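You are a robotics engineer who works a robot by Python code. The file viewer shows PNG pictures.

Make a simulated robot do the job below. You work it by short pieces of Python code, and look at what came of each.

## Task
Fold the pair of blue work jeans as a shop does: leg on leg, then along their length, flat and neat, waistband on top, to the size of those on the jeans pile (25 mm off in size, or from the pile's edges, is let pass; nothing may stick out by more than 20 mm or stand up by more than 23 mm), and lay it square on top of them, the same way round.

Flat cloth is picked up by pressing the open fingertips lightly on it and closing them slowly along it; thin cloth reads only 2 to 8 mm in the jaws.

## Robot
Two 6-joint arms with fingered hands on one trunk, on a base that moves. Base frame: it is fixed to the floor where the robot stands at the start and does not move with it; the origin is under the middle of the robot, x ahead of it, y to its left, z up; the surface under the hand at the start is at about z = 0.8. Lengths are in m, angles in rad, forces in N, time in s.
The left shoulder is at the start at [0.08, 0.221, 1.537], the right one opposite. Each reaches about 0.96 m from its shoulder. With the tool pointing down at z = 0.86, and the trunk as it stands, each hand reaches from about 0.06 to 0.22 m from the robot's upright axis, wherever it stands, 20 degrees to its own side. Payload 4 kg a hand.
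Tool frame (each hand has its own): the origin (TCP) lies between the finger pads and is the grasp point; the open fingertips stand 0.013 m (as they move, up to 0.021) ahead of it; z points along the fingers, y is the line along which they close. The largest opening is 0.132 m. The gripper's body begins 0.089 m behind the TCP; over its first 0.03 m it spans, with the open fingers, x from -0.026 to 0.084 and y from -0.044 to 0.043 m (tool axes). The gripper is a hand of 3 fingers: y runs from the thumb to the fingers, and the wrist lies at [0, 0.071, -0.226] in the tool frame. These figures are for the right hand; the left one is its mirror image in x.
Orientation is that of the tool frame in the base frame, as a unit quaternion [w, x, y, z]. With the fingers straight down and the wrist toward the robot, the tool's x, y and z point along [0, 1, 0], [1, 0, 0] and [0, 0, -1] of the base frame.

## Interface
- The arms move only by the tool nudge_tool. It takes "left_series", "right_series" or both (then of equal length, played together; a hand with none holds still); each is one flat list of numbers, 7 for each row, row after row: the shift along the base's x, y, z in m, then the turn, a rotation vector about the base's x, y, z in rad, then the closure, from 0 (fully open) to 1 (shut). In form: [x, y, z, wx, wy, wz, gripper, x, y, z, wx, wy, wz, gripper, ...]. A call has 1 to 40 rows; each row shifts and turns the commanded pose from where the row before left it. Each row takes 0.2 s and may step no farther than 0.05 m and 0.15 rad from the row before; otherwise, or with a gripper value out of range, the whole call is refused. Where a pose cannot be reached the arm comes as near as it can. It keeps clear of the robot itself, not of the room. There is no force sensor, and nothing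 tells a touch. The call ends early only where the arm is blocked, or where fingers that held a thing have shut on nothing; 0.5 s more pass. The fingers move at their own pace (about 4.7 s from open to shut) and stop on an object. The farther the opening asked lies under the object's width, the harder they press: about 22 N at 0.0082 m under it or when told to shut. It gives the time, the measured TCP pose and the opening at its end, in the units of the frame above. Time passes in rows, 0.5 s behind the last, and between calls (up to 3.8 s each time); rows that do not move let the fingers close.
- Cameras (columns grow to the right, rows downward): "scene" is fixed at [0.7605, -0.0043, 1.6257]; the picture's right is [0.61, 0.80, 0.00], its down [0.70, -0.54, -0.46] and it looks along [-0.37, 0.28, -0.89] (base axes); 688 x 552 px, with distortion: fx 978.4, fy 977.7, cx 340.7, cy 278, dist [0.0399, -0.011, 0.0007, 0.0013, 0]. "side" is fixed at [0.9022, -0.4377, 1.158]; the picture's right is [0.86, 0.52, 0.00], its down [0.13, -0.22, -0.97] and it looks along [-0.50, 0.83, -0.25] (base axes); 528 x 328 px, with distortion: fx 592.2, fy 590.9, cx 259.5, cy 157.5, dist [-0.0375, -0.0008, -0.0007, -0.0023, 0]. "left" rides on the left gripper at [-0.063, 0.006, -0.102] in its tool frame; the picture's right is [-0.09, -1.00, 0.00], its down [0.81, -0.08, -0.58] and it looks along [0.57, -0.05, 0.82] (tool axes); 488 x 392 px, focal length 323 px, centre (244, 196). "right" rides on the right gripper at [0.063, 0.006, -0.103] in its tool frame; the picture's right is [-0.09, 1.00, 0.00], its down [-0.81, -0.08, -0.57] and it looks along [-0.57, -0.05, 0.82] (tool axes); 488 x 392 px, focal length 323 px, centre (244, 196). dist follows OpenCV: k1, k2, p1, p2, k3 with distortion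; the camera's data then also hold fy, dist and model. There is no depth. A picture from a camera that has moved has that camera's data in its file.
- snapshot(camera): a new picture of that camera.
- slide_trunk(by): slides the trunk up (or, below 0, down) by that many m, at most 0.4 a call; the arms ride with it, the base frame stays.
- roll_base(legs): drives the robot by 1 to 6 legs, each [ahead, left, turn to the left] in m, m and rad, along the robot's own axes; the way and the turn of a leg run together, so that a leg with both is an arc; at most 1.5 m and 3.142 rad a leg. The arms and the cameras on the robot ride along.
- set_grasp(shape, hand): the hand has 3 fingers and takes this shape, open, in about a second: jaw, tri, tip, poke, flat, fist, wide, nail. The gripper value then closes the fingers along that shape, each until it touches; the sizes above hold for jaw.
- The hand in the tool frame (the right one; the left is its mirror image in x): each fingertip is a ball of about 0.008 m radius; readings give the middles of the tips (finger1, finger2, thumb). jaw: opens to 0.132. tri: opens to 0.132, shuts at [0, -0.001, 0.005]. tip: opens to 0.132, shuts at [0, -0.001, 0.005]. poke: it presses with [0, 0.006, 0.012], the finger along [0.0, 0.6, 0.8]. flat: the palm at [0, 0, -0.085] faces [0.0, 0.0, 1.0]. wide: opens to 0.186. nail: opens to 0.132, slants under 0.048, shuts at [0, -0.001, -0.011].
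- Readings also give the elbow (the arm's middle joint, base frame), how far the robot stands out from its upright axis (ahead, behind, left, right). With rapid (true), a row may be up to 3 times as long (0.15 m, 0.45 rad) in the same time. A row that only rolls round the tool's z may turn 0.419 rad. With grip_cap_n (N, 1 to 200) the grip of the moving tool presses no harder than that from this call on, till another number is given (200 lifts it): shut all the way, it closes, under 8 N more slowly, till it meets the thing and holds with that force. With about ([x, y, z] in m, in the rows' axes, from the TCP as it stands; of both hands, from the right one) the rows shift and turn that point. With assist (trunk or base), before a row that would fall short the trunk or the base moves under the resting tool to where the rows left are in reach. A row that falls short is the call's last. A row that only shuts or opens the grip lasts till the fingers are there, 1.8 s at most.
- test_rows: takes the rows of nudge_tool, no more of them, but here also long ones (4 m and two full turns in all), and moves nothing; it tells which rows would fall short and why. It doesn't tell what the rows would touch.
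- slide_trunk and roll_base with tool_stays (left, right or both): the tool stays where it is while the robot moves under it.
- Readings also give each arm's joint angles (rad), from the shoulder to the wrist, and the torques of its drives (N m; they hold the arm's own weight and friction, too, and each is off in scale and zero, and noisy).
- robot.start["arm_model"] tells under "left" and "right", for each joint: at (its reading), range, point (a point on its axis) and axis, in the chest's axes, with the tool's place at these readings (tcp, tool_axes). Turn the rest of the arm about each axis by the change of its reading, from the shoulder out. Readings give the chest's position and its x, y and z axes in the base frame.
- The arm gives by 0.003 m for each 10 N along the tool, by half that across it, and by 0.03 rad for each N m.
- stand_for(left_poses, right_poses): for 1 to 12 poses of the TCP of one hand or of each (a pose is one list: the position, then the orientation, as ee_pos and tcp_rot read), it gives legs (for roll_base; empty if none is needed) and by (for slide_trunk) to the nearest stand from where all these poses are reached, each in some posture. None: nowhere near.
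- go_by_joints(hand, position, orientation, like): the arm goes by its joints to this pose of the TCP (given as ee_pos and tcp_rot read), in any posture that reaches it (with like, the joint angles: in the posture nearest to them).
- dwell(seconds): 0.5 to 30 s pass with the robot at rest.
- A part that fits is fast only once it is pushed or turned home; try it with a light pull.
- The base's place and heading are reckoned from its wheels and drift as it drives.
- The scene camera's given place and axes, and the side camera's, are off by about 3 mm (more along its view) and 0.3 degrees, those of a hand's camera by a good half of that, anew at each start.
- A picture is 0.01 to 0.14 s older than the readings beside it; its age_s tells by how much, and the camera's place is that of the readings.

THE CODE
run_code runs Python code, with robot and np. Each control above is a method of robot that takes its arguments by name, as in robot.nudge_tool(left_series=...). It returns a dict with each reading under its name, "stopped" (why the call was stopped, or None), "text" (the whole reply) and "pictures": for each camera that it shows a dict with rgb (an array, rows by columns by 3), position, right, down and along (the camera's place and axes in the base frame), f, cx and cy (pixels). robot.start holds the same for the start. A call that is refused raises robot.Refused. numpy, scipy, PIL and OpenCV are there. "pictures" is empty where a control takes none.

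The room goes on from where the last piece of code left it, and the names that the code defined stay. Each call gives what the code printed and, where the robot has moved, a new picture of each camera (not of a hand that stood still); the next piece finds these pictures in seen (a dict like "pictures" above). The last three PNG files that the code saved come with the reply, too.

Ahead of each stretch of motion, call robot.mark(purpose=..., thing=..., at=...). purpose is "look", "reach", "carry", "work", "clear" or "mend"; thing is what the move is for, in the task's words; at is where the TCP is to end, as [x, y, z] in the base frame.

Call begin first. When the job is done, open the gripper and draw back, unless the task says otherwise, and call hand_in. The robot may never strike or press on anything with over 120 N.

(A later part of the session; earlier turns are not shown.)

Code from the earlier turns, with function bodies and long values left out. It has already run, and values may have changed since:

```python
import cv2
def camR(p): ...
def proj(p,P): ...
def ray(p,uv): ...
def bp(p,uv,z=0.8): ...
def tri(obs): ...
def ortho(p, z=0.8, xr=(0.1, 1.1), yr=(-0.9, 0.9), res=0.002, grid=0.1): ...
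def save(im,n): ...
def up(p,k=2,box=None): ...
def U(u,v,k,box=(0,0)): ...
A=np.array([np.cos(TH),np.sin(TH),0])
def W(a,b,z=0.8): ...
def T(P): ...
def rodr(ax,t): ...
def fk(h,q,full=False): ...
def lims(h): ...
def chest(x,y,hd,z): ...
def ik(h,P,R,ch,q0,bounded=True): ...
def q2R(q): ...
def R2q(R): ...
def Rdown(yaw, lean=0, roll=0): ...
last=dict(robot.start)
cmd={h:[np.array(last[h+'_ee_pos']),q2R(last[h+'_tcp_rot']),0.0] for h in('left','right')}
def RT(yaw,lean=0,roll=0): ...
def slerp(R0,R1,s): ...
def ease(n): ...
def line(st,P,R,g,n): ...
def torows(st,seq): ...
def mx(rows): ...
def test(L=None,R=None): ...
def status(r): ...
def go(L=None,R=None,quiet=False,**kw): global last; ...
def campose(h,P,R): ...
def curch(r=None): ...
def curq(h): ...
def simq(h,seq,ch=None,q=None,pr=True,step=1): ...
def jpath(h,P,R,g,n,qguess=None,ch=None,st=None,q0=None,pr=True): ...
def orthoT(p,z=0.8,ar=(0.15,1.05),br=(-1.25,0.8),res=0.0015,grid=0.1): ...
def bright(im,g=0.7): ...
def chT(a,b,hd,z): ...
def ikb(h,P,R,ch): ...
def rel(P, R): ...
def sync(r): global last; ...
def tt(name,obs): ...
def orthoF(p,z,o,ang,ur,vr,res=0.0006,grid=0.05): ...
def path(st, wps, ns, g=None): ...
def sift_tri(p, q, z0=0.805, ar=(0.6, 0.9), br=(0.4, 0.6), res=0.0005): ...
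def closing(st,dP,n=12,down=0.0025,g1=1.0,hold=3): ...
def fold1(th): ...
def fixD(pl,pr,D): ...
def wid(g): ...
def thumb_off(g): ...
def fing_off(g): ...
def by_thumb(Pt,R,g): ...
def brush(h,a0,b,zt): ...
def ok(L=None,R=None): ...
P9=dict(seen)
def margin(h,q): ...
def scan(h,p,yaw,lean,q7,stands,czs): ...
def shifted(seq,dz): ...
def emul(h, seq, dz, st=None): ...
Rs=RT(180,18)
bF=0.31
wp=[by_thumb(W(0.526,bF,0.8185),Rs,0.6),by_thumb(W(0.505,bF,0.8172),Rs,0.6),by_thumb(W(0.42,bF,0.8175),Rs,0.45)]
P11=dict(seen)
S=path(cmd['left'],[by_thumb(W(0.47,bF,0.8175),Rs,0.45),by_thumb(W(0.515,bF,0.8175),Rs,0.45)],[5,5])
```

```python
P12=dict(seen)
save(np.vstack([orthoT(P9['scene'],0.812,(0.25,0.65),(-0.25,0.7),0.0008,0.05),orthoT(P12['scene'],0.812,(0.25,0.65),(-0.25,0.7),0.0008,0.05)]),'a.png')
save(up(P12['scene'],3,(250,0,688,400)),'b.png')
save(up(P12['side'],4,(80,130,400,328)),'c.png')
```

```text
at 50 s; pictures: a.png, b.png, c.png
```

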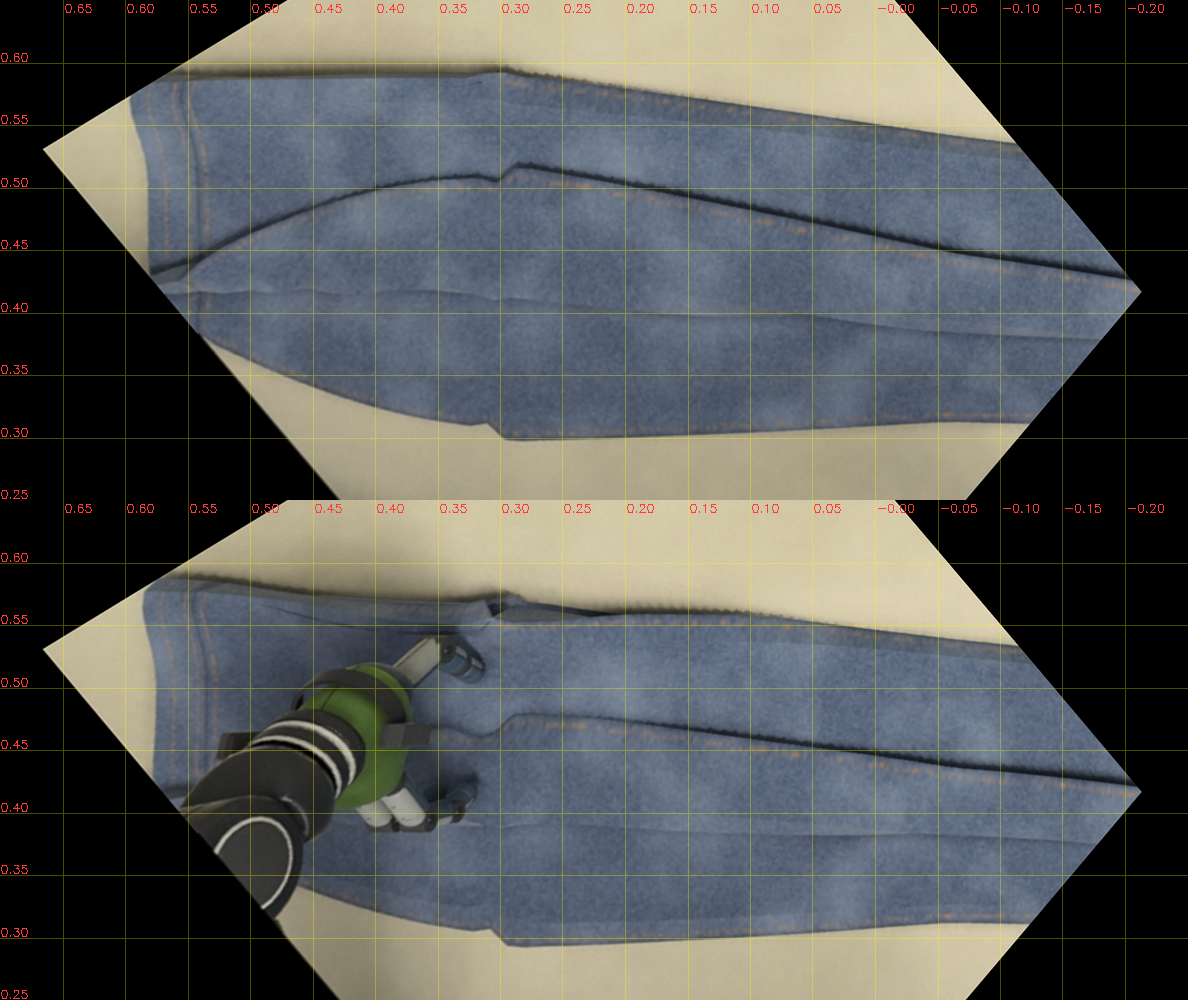

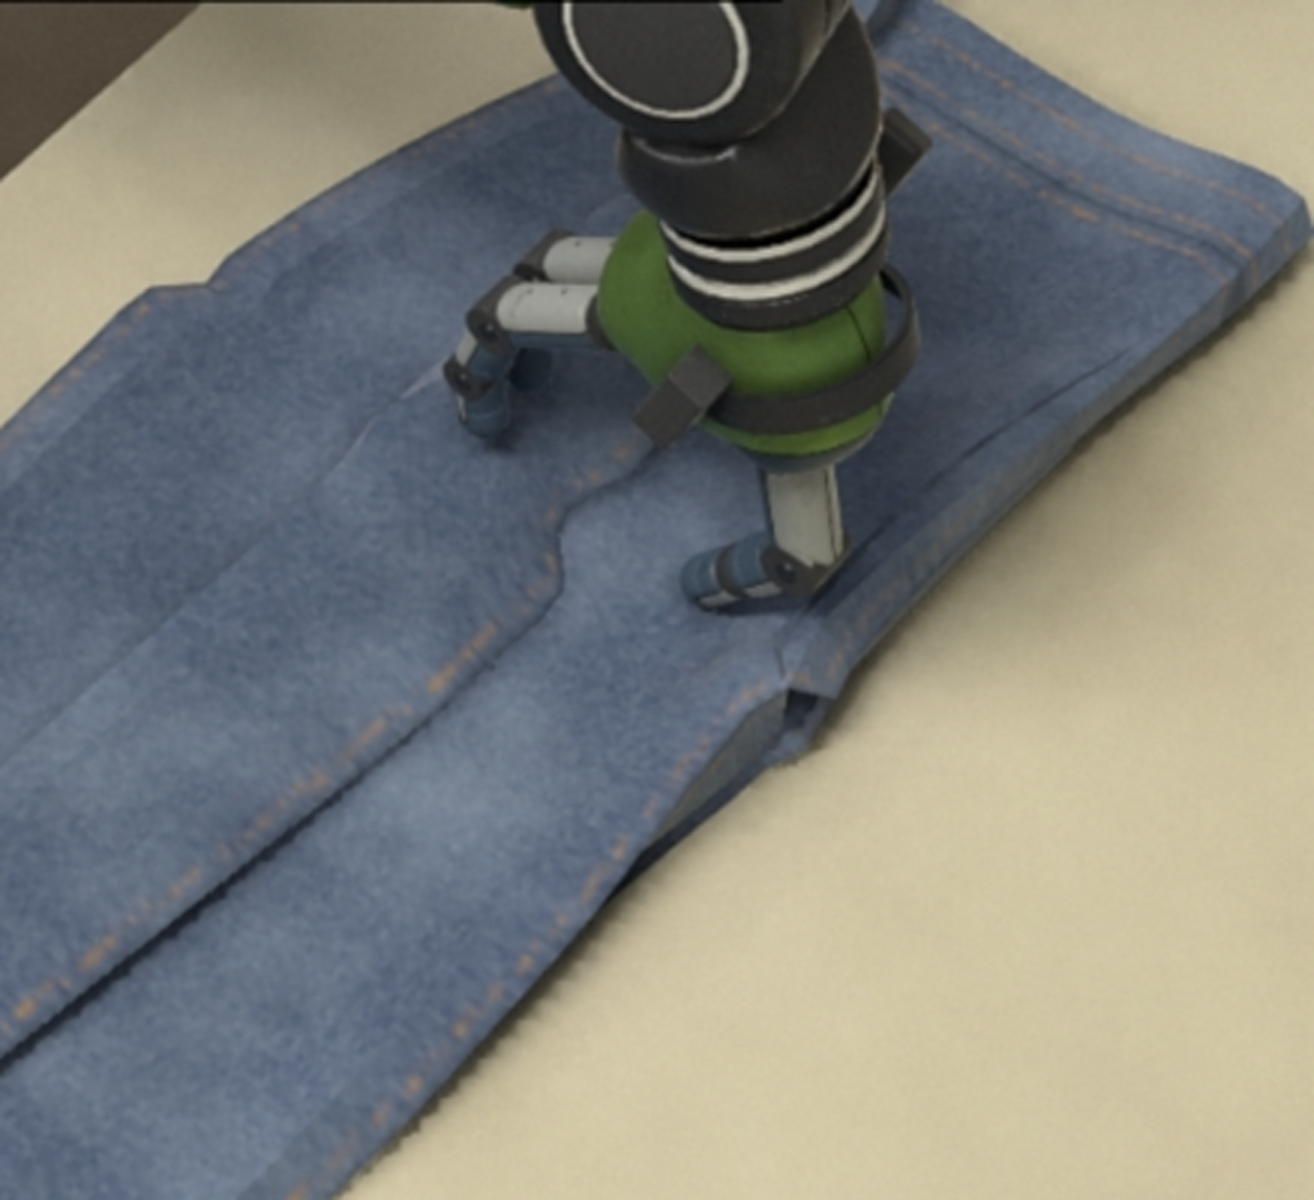

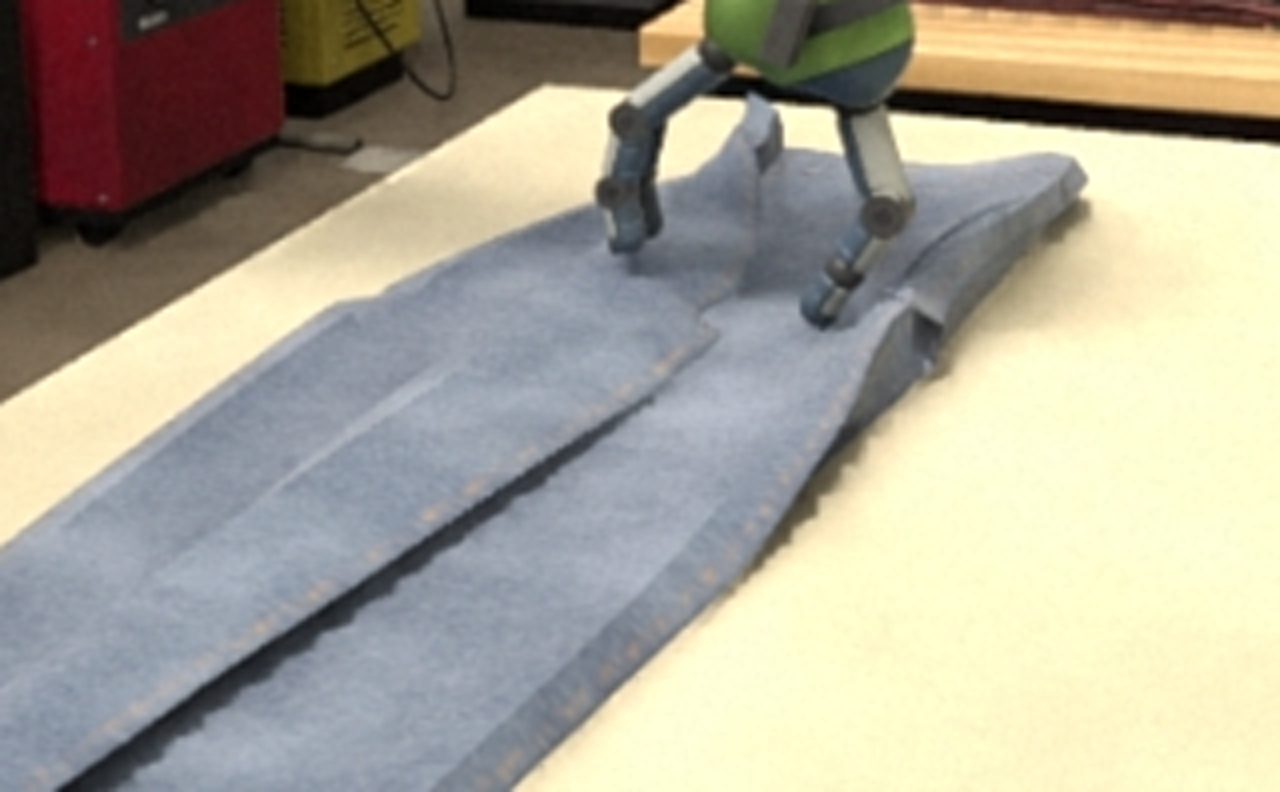

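```python
S=path(cmd['left'],[by_thumb(W(0.517,bF,0.8160),Rs,0.45),by_thumb(W(0.545,bF,0.8160),Rs,0.45)],[1,5])
r=go(L=S)
```

```text
t 52.6 stopped None base [-0.0461, -0.0083, 0.214] chest [-0.0438, -0.0096, 1.4993]
left abz [0.5035 0.3106 0.8347] err [0.0003 0.0006 0.0009] rot [-0.001 -0.003 -0.004] w 0.0727 q [0.192, 0.291, 0.0, 1.159, 0.086, -1.07, 2.923] 
   tq [0.2, 13.59, -0.07, 5.98, -0.08, 0.18, -0.21] tips [[-0.0124, 0.0436, 0.0051], [0.0124, 0.0438, 0.0048], [0.0006, -0.0454, 0.0041]]
right abz [ 0.3104 -0.4352  0.8899] err [-0.0005 -0.0003  0.0001] rot [0. 0. 0.] w 0.0662 q [0.805, -0.225, 0.0, 1.88, 0.529, -1.182, 2.25] 
   tq [0.97, 7.37, -0.53, 8.26, 0.14, 0.45, -0.04] tips [[0.012, 0.0409, 0.0048], [-0.0119, 0.0411, 0.0054], [0.0004, -0.0423, 0.0043]]
at 53 s; pictures: scene, left, side
```

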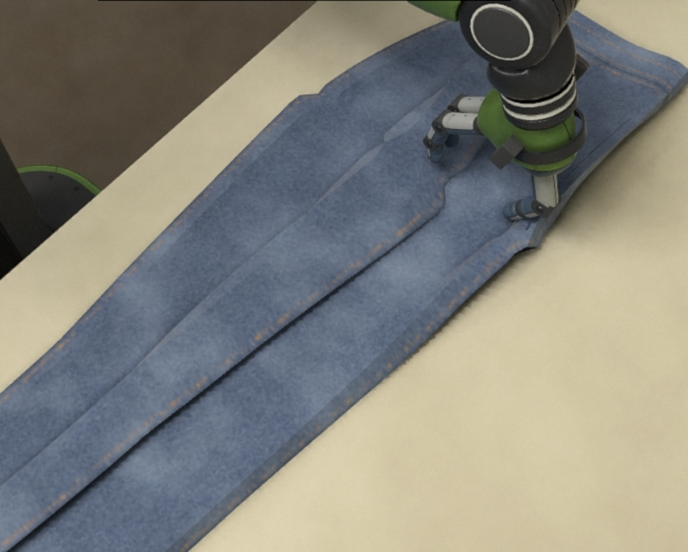

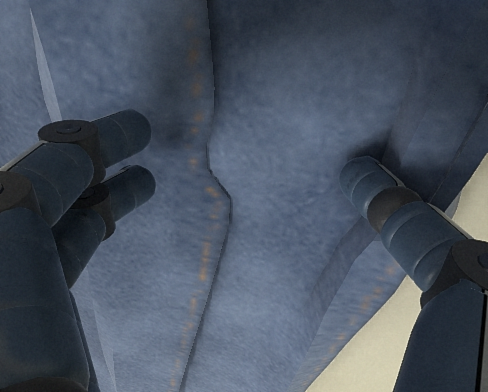

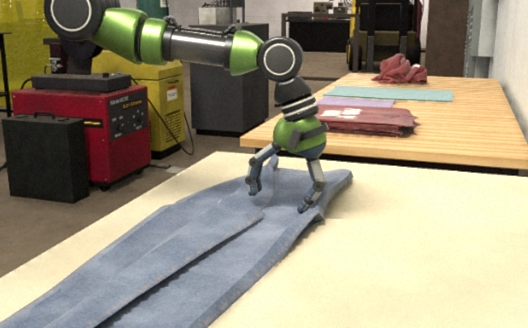

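```python
P13=dict(seen)
save(np.vstack([orthoT(P13['scene'],0.812,(0.25,0.65),(-0.25,0.7),0.0008,0.05),orthoT(P13['left'],0.814,(0.25,0.65),(-0.25,0.7),0.0008,0.05)]),'a.png')
save(up(P13['scene'],3,(250,0,688,400)),'b.png')
save(up(P13['side'],4,(80,130,400,328)),'c.png')
tt('notch',[(P13['left'],(231,196)),(P12['left'],(270,201))])
```

```text
notch [0.4693 0.2315 0.7384] [[0.2, -1.6], [-0.2, 1.7]]
at 53 s; pictures: a.png, b.png, c.png
```

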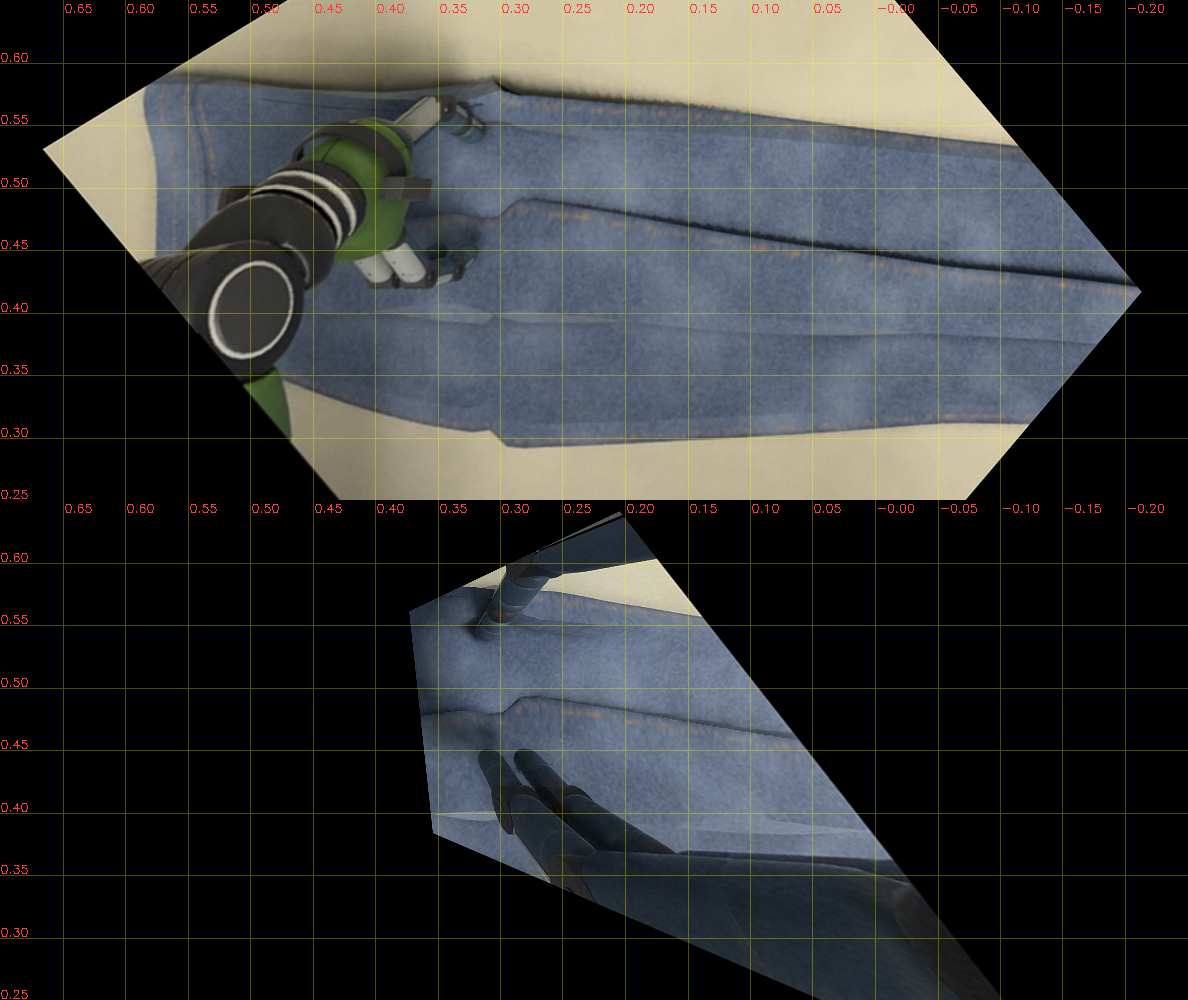

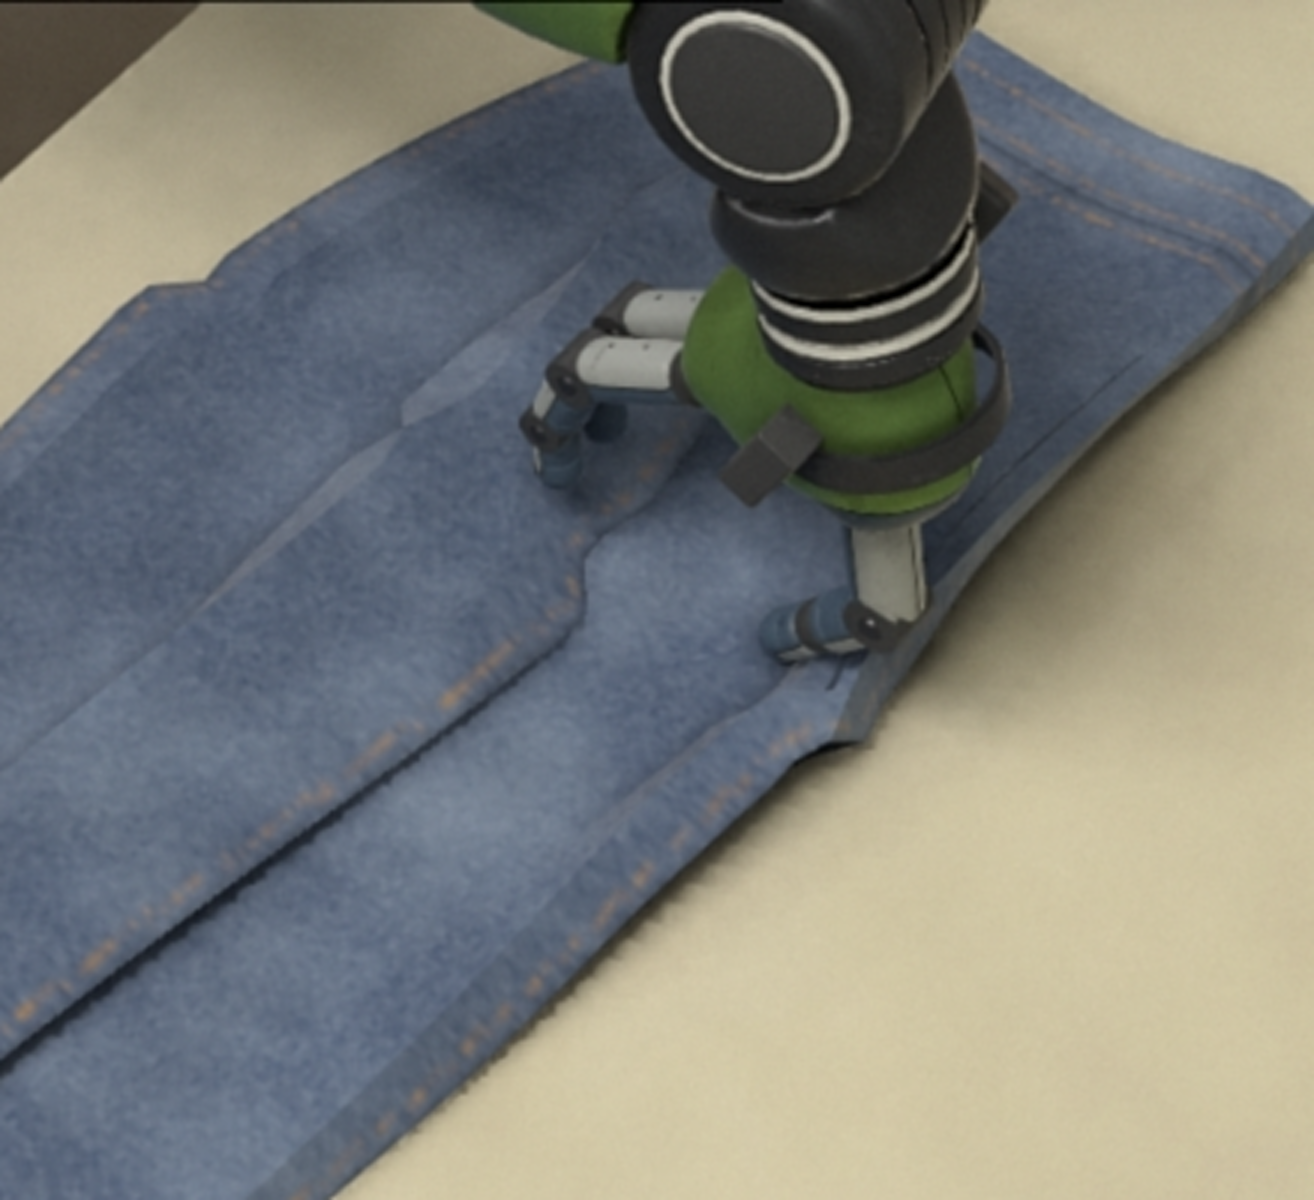

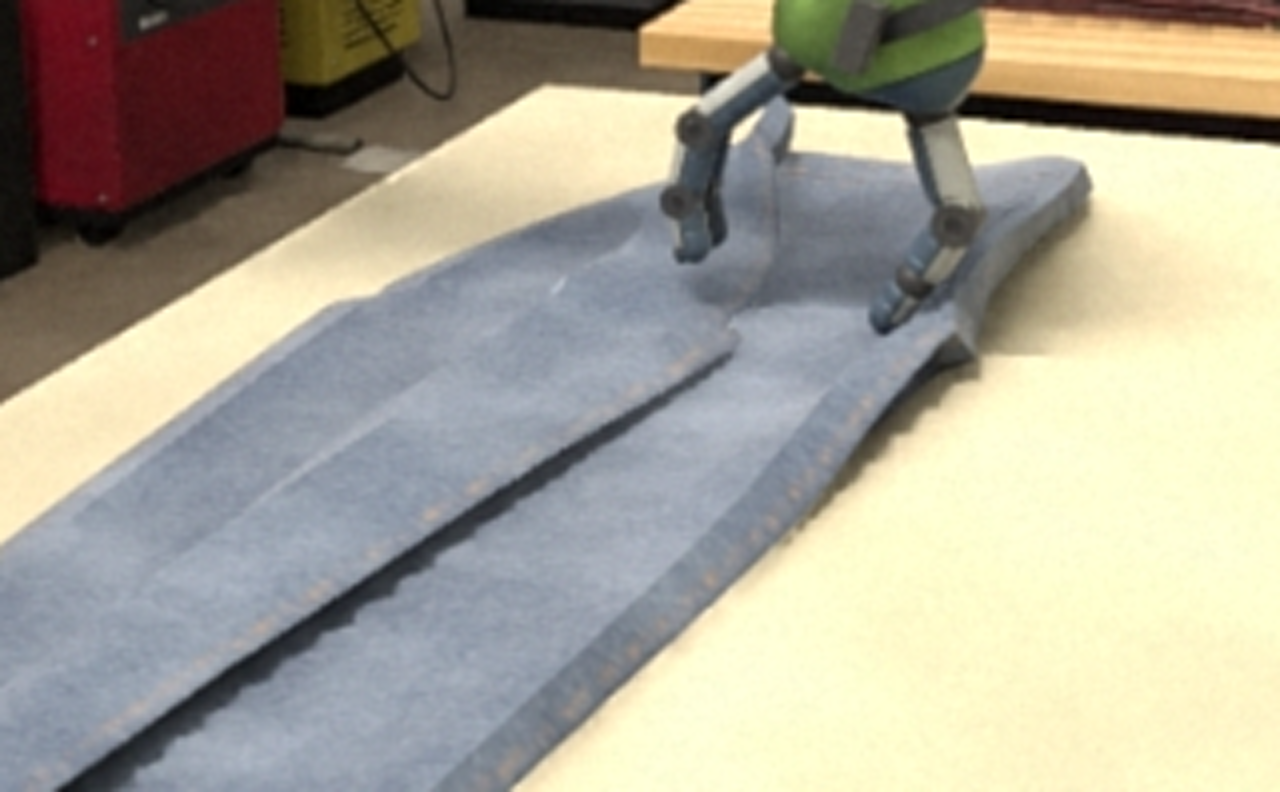

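```python
gP=0.73; Rv=RT(180,0); bP=0.265
c0=W(0.484-0.0268,bP,0.825)
wp=[(cmd['left'][0]+[0,0,0.02]-0.005*A,RT(180,14),0.5),(c0+[0,0,0.028]+0.012*A,RT(180,4),0.66),(c0+[0,0,0.008],Rv,gP),(c0,Rv,gP)]
S=path(cmd['left'],wp,[2,4,2,2])
S+=closing(list(S[-1]),-0.016*A,n=8,down=0.0,hold=3)
if ok(S):
    robot.mark(purpose='mend',thing='turned-back edge of the upper leg: pinch it',at=list(S[-1][0]))
    r=go(L=S)
```

```text
L 22 (np.float64(0.0176), np.float64(0.044))
every row is in reach
t 57.6 stopped None base [-0.0461, -0.0083, 0.214] chest [-0.0447, -0.0099, 1.4993]
left abz [0.4408 0.2658 0.8262] err [-0.0004  0.0008  0.0012] rot [-0.     0.003  0.005] w 0.0 q [0.134, -0.094, 0.0, 1.571, 0.115, -0.785, 2.962] 
   tq [-0.56, 6.41, -0.24, 6.36, -0.08, 0.45, -0.14] tips [[-0.0127, 0.0019, 0.0044], [0.0121, 0.0025, 0.0048], [-0.0005, -0.0019, 0.0028]]
right abz [ 0.3104 -0.4353  0.8899] err [-0.0005 -0.0004  0.0001] rot [0. 0. 0.] w 0.0662 q [0.803, -0.223, 0.0, 1.878, 0.529, -1.182, 2.25] 
   tq [0.58, 7.83, -0.35, 8.5, 0.19, 0.28, -0.09] tips [[0.012, 0.0409, 0.0048], [-0.0119, 0.0411, 0.0054], [0.0004, -0.0423, 0.0043]]
at 58 s; pictures: scene, left, side
```

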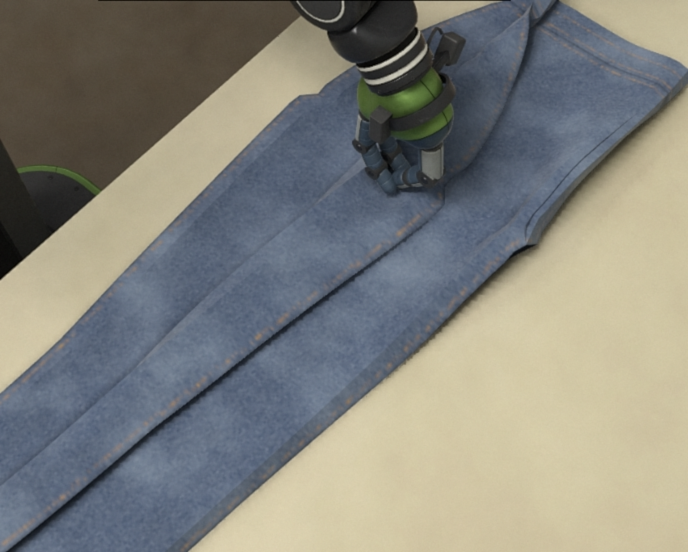

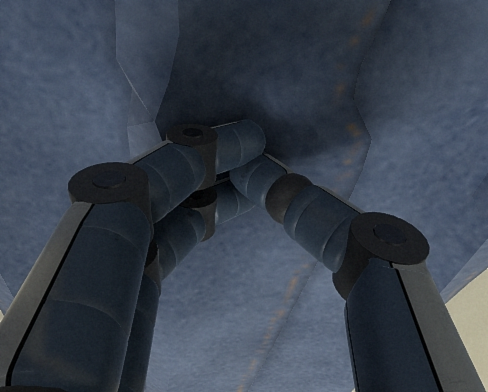

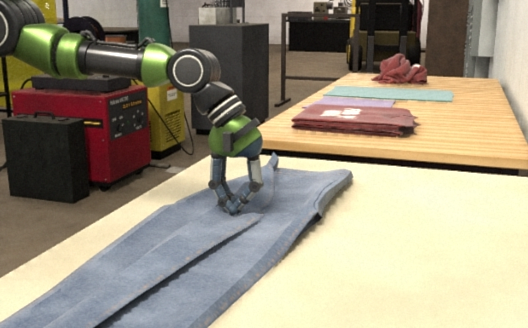

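```python
P14=dict(seen)
zD=0.8232
wp=[(W(0.448,bP,0.836),Rv,1),(W(0.468,bP+0.005,0.834),RT(178,2),1),(W(0.470,bP+0.005,zD),RT(178,3),1),(W(0.43,bP+0.005,zD),RT(178,3),1)]
S=path(cmd['left'],wp,[2,2,2,5])
if ok(S):
    robot.mark(purpose='mend',thing='turned-back edge of the upper leg: roll it out',at=list(S[-1][0]))
    r=go(L=S)
```

```text
L 11 (np.float64(0.0134), np.float64(0.025))
every row is in reach
t 59.8 stopped stopped in row 9 (left hand): the held thing left the tool; the commanded pose is now the measured one base [-0.0461, -0.0083, 0.214] chest [-0.0447, -0.0099, 1.4993]
left abz [0.4561 0.2709 0.8244] err [0.0261 0.0009 0.0012] rot [ 0.002 -0.004 -0.   ] w 0.0 q [0.145, -0.024, 0.0, 1.501, 0.143, -0.836, 2.904] 
   tq [-0.08, 6.87, -0.3, 6.58, -0.03, 0.16, -0.18] tips [[-0.0114, 0.0009, 0.0042], [0.0124, 0.0018, 0.0049], [-0.0001, 0.0006, 0.0016]]
right abz [ 0.3102 -0.4354  0.89  ] err [-0.0007 -0.0005  0.0002] rot [0. 0. 0.] w 0.0662 q [0.805, -0.223, 0.0, 1.878, 0.529, -1.182, 2.25] 
   tq [1.07, 8.16, 0.28, 7.51, 0.11, 0.3, 0.01] tips [[0.012, 0.0409, 0.0048], [-0.0119, 0.0411, 0.0054], [0.0004, -0.0423, 0.0043]]
t: 59.8
left_ee_pos: [0.3879, 0.3618, 0.8244]
left_tcp_rot: [0.018, 0.768, -0.641, -0.016]
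left_grip_width: 0.0
left_shape: jaw
left_fingertips: [[-0.0114, 0.0009, 0.0042], [0.0124, 0.0018, 0.0049], [-0.0001, 0.0006, 0.0016]]
left_joint angles: [0.145, -0.024, 0.0, 1.501, 0.143, -0.836, 2.904]
left_joint torques: [-0.08, 6.87, -0.3, 6.58, -0.03, 0.16, -0.18]
left_elbow: [0.012, 0.233, 1.124]
right_ee_pos: [0.3958, -0.3593, 0.89]
right_tcp_rot: [-0.001, 0.779, -0.627, -0.001]
right_grip_width: 0.0662
right_shape: jaw
right_fingertips: [[0.012, 0.0409, 0.0048], [-0.0119, 0.0411, 0.0054], [0.0004, -0.0423, 0.0043]]
right_joint angles: [0.805, -0.223, 0.0, 1.878, 0.529, -1.182, 2.25]
right_joint torques: [1.07, 8.16, 0.28, 7.51, 0.11, 0.3, 0.01]
right_elbow: [0.04, -0.183, 1.125]
left joints allow a turn about the tool's z of: [2.443, 0.0]
trunk travel left (down, up): [-0.752, 0.088]
robot x, y, heading: [-0.0461, -0.0083, 0.214]
stands out: [0.56, 0.29, 0.36, 0.52]
chest position: [-0.0447, -0.0099, 1.4993]
chest axes: [[0.9775, 0.2109, -0.0012], [-0.2109, 0.9775, 0.0002], [0.0012, 0.0001, 1.0]]
stopped in row 9 (left hand): the held thing left the tool; the commanded pose is now the measured one
at 60 s; pictures: scene, left, side
```

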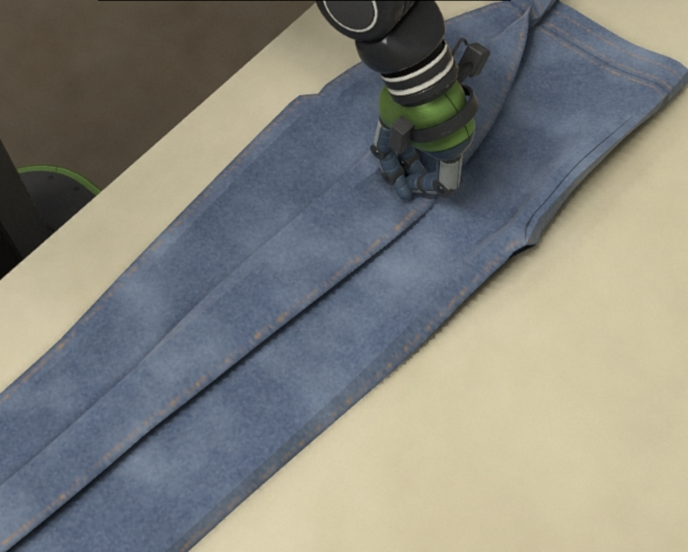

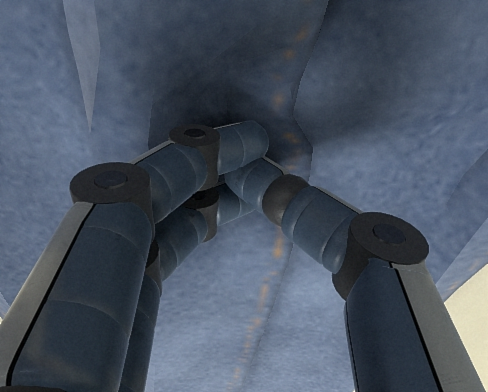

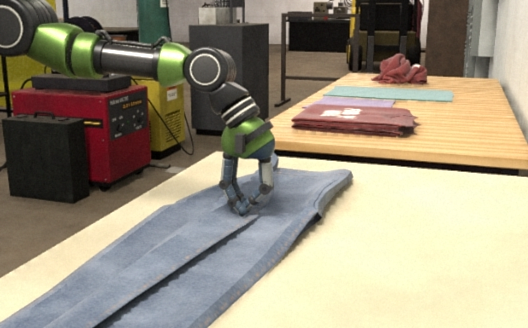

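```python
P15=dict(seen)
cmd['left']=[np.array(last['left_ee_pos']),q2R(last['left_tcp_rot']),1.0]
save(np.vstack([orthoT(P14['scene'],0.812,(0.25,0.65),(-0.25,0.7),0.0008,0.05),orthoT(P15['scene'],0.812,(0.25,0.65),(-0.25,0.7),0.0008,0.05)]),'a.png')
print(T(bp(P14['left'],[(371,137)],0.812)),T(bp(P15['left'],[(313,145)],0.812)))
```

```text
[[0.4885 0.2806 0.812 ]] [[0.4811 0.2804 0.812 ]]
at 60 s; pictures: a.png
```

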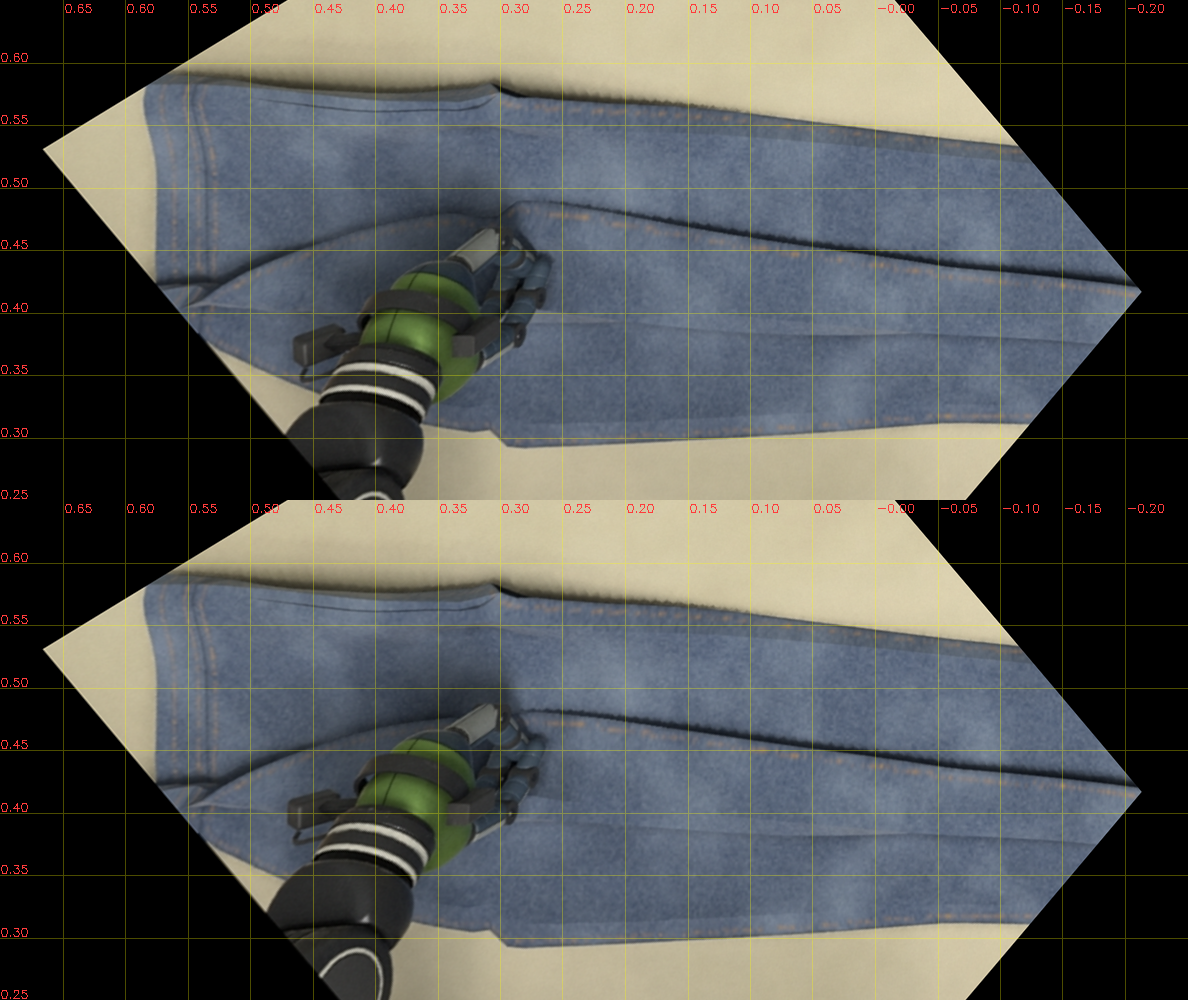

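```python
zD=0.8232
S=path(cmd['left'],[(W(0.454,0.271,zD),RT(178,3),0.97),(W(0.405,0.271,zD),RT(178,4),0.97)],[1,6])
r=go(L=S)
```

```text
t 63.8 stopped None base [-0.0461, -0.0083, 0.214] chest [-0.0449, -0.01, 1.4993]
left abz [0.4053 0.2711 0.8237] err [0.0003 0.0001 0.0005] rot [-0.001 -0.003  0.   ] w 0.0054 q [0.168, -0.147, 0.0, 1.627, 0.157, -0.862, 2.876] 
   tq [-1.18, 4.62, -0.09, 5.64, -0.11, 0.0, -0.07] tips [[-0.0119, 0.0115, 0.0055], [0.0122, 0.0114, 0.0052], [0.0002, -0.0111, 0.0039]]
right abz [ 0.3105 -0.4354  0.8899] err [-0.0004 -0.0005  0.0001] rot [0. 0. 0.] w 0.0662 q [0.803, -0.223, 0.0, 1.878, 0.527, -1.182, 2.251] 
   tq [0.67, 8.67, -1.06, 7.5, 0.1, 0.34, -0.06] tips [[0.012, 0.0409, 0.0048], [-0.0119, 0.0411, 0.0054], [0.0004, -0.0423, 0.0043]]
at 64 s; pictures: scene, left, side
```

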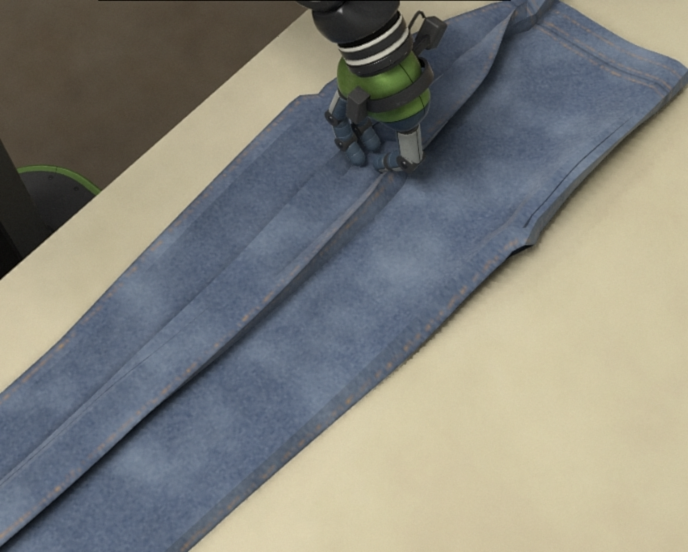

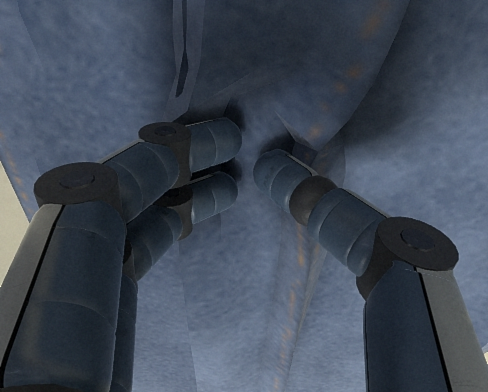

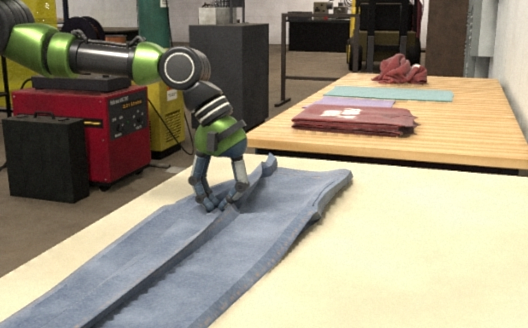

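```python
P16=dict(seen)
save(np.vstack([orthoT(P16['scene'],0.812,(0.25,0.65),(-0.25,0.7),0.0008,0.05),orthoT(P16['left'],0.814,(0.25,0.65),(-0.25,0.7),0.0008,0.05)]),'a.png')
save(up(P16['side'],4,(40,130,400,328)),'c.png')
```

```text
at 64 s; pictures: a.png, c.png
```

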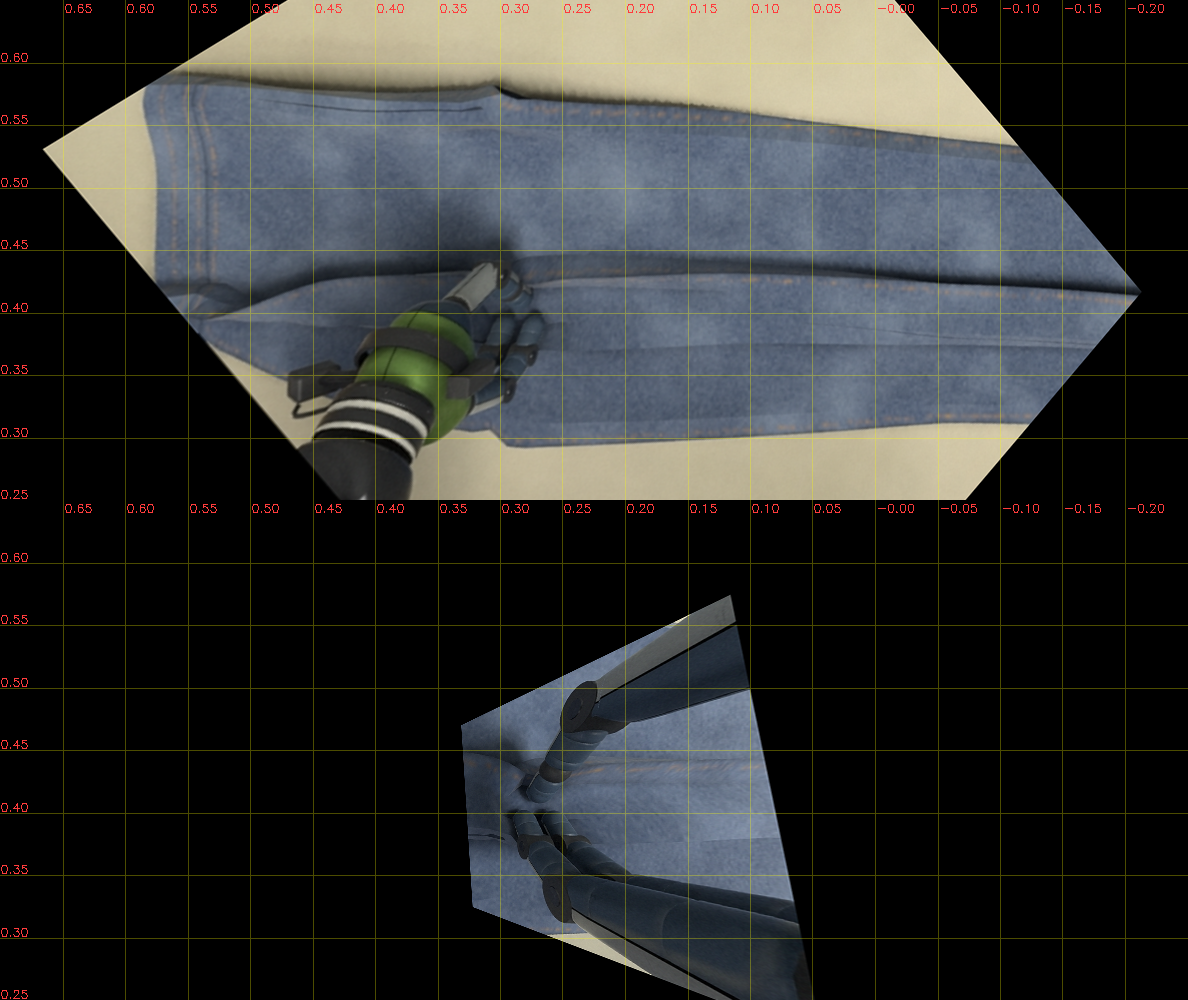

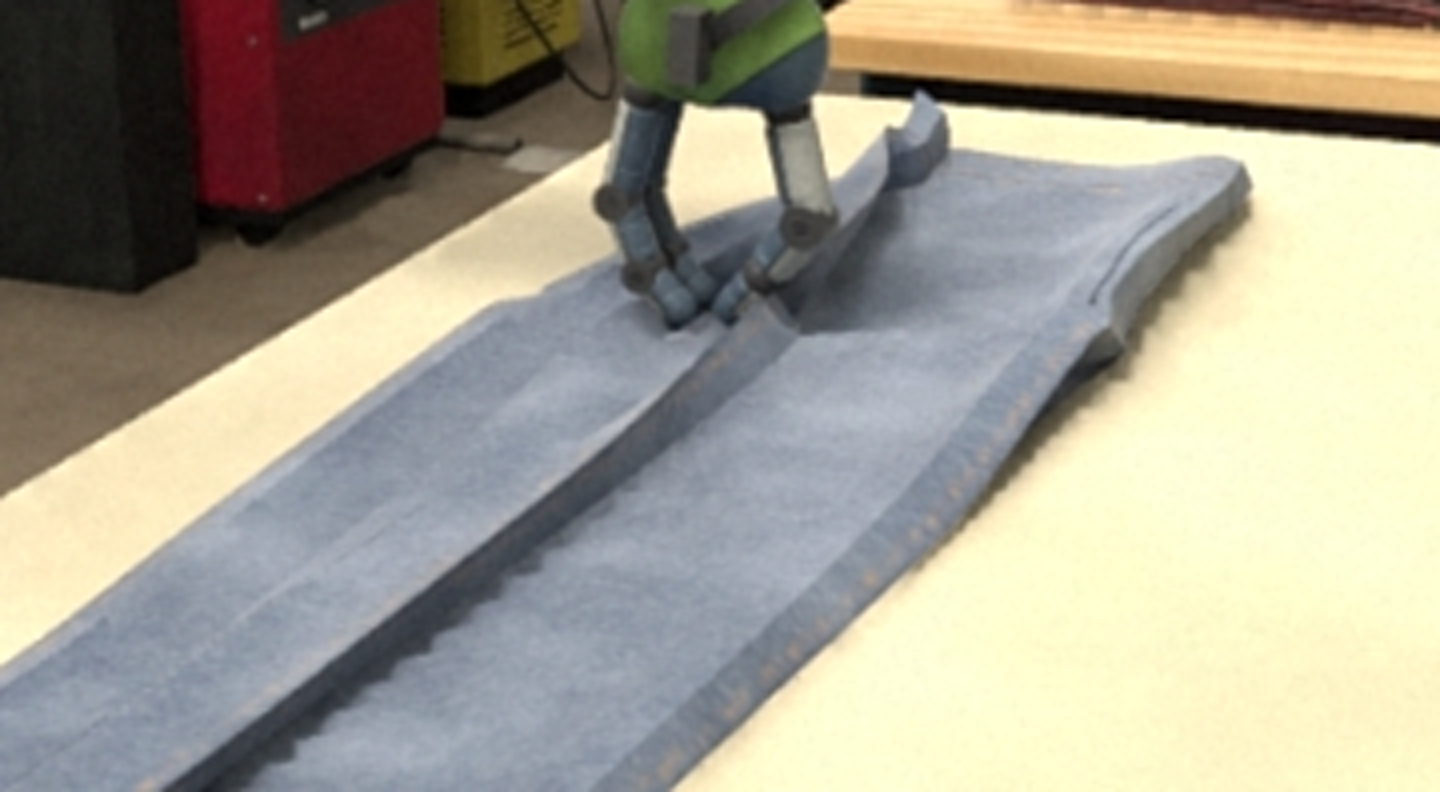

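```python
S=path(cmd['left'],[(W(0.345,0.271,zD),RT(178,6),0.97),(W(0.305,0.273,zD+0.003),RT(178,9),0.97),(W(0.275,0.28,0.85),RT(178,14),0.97),(W(0.285,0.30,0.90),RT(178,12),0.8)],[7,4,3,3])
if ok(S): r=go(L=S)
```

```text
L 17 (np.float64(0.0228), np.float64(0.029))
every row is in reach
t 68.3 stopped None base [-0.0461, -0.0083, 0.214] chest [-0.0451, -0.01, 1.4993]
left abz [0.2847 0.2999 0.8999] err [-0.0003 -0.0001 -0.0001] rot [ 0.004 -0.003  0.001] w 0.0263 q [0.339, -0.377, 0.0, 2.054, 0.183, -1.218, 2.747] 
   tq [-0.7, 0.77, -0.23, 6.69, -0.13, 0.09, -0.16] tips [[-0.0116, 0.0208, 0.0058], [0.0121, 0.0209, 0.0049], [0.0001, -0.0218, 0.0033]]
right abz [ 0.3104 -0.4353  0.89  ] err [-0.0005 -0.0004  0.0002] rot [0. 0. 0.] w 0.0662 q [0.803, -0.223, 0.0, 1.878, 0.527, -1.182, 2.251] 
   tq [0.77, 9.0, -0.09, 7.42, 0.11, 0.41, -0.16] tips [[0.012, 0.0409, 0.0048], [-0.0119, 0.0411, 0.0054], [0.0004, -0.0423, 0.0043]]
at 68 s; pictures: scene, left, side
```

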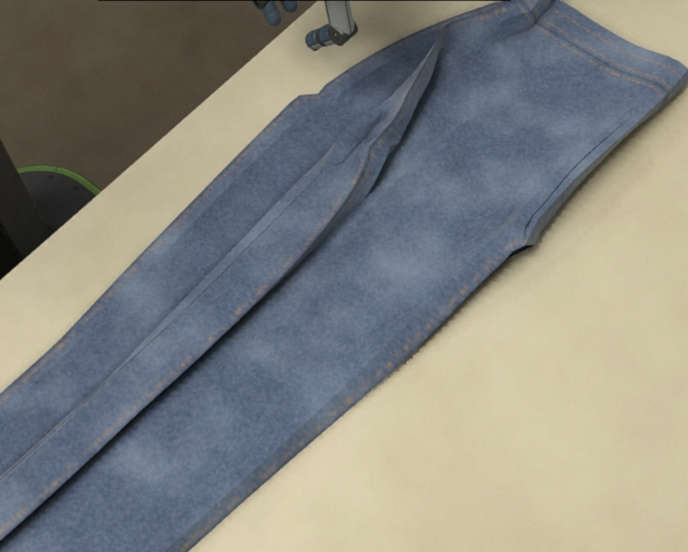

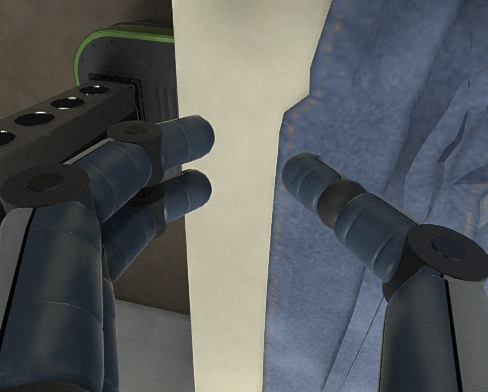

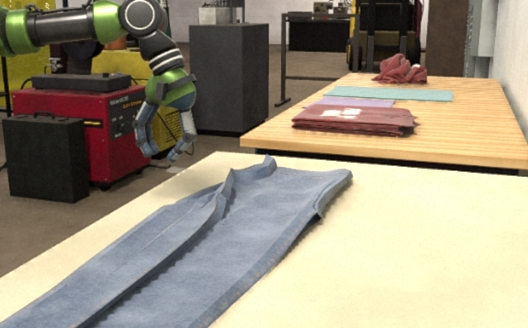

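```python
P17=dict(seen)
P17['right']=robot.snapshot(camera='right')['pictures']['right']
save(np.vstack([orthoT(P17['scene'],0.812,(0.25,0.65),(-0.55,0.65),0.0008,0.05),orthoT(P17['right'],0.812,(0.25,0.65),(-0.55,0.65),0.0008,0.05)]),'a.png')
save(up(P17['side'],4,(0,130,400,328)),'c.png')
save(bright(up(P17['scene'],4,(240,0,600,280))),'b.png')
```

```text
at 68 s; pictures: a.png, c.png, b.png
```

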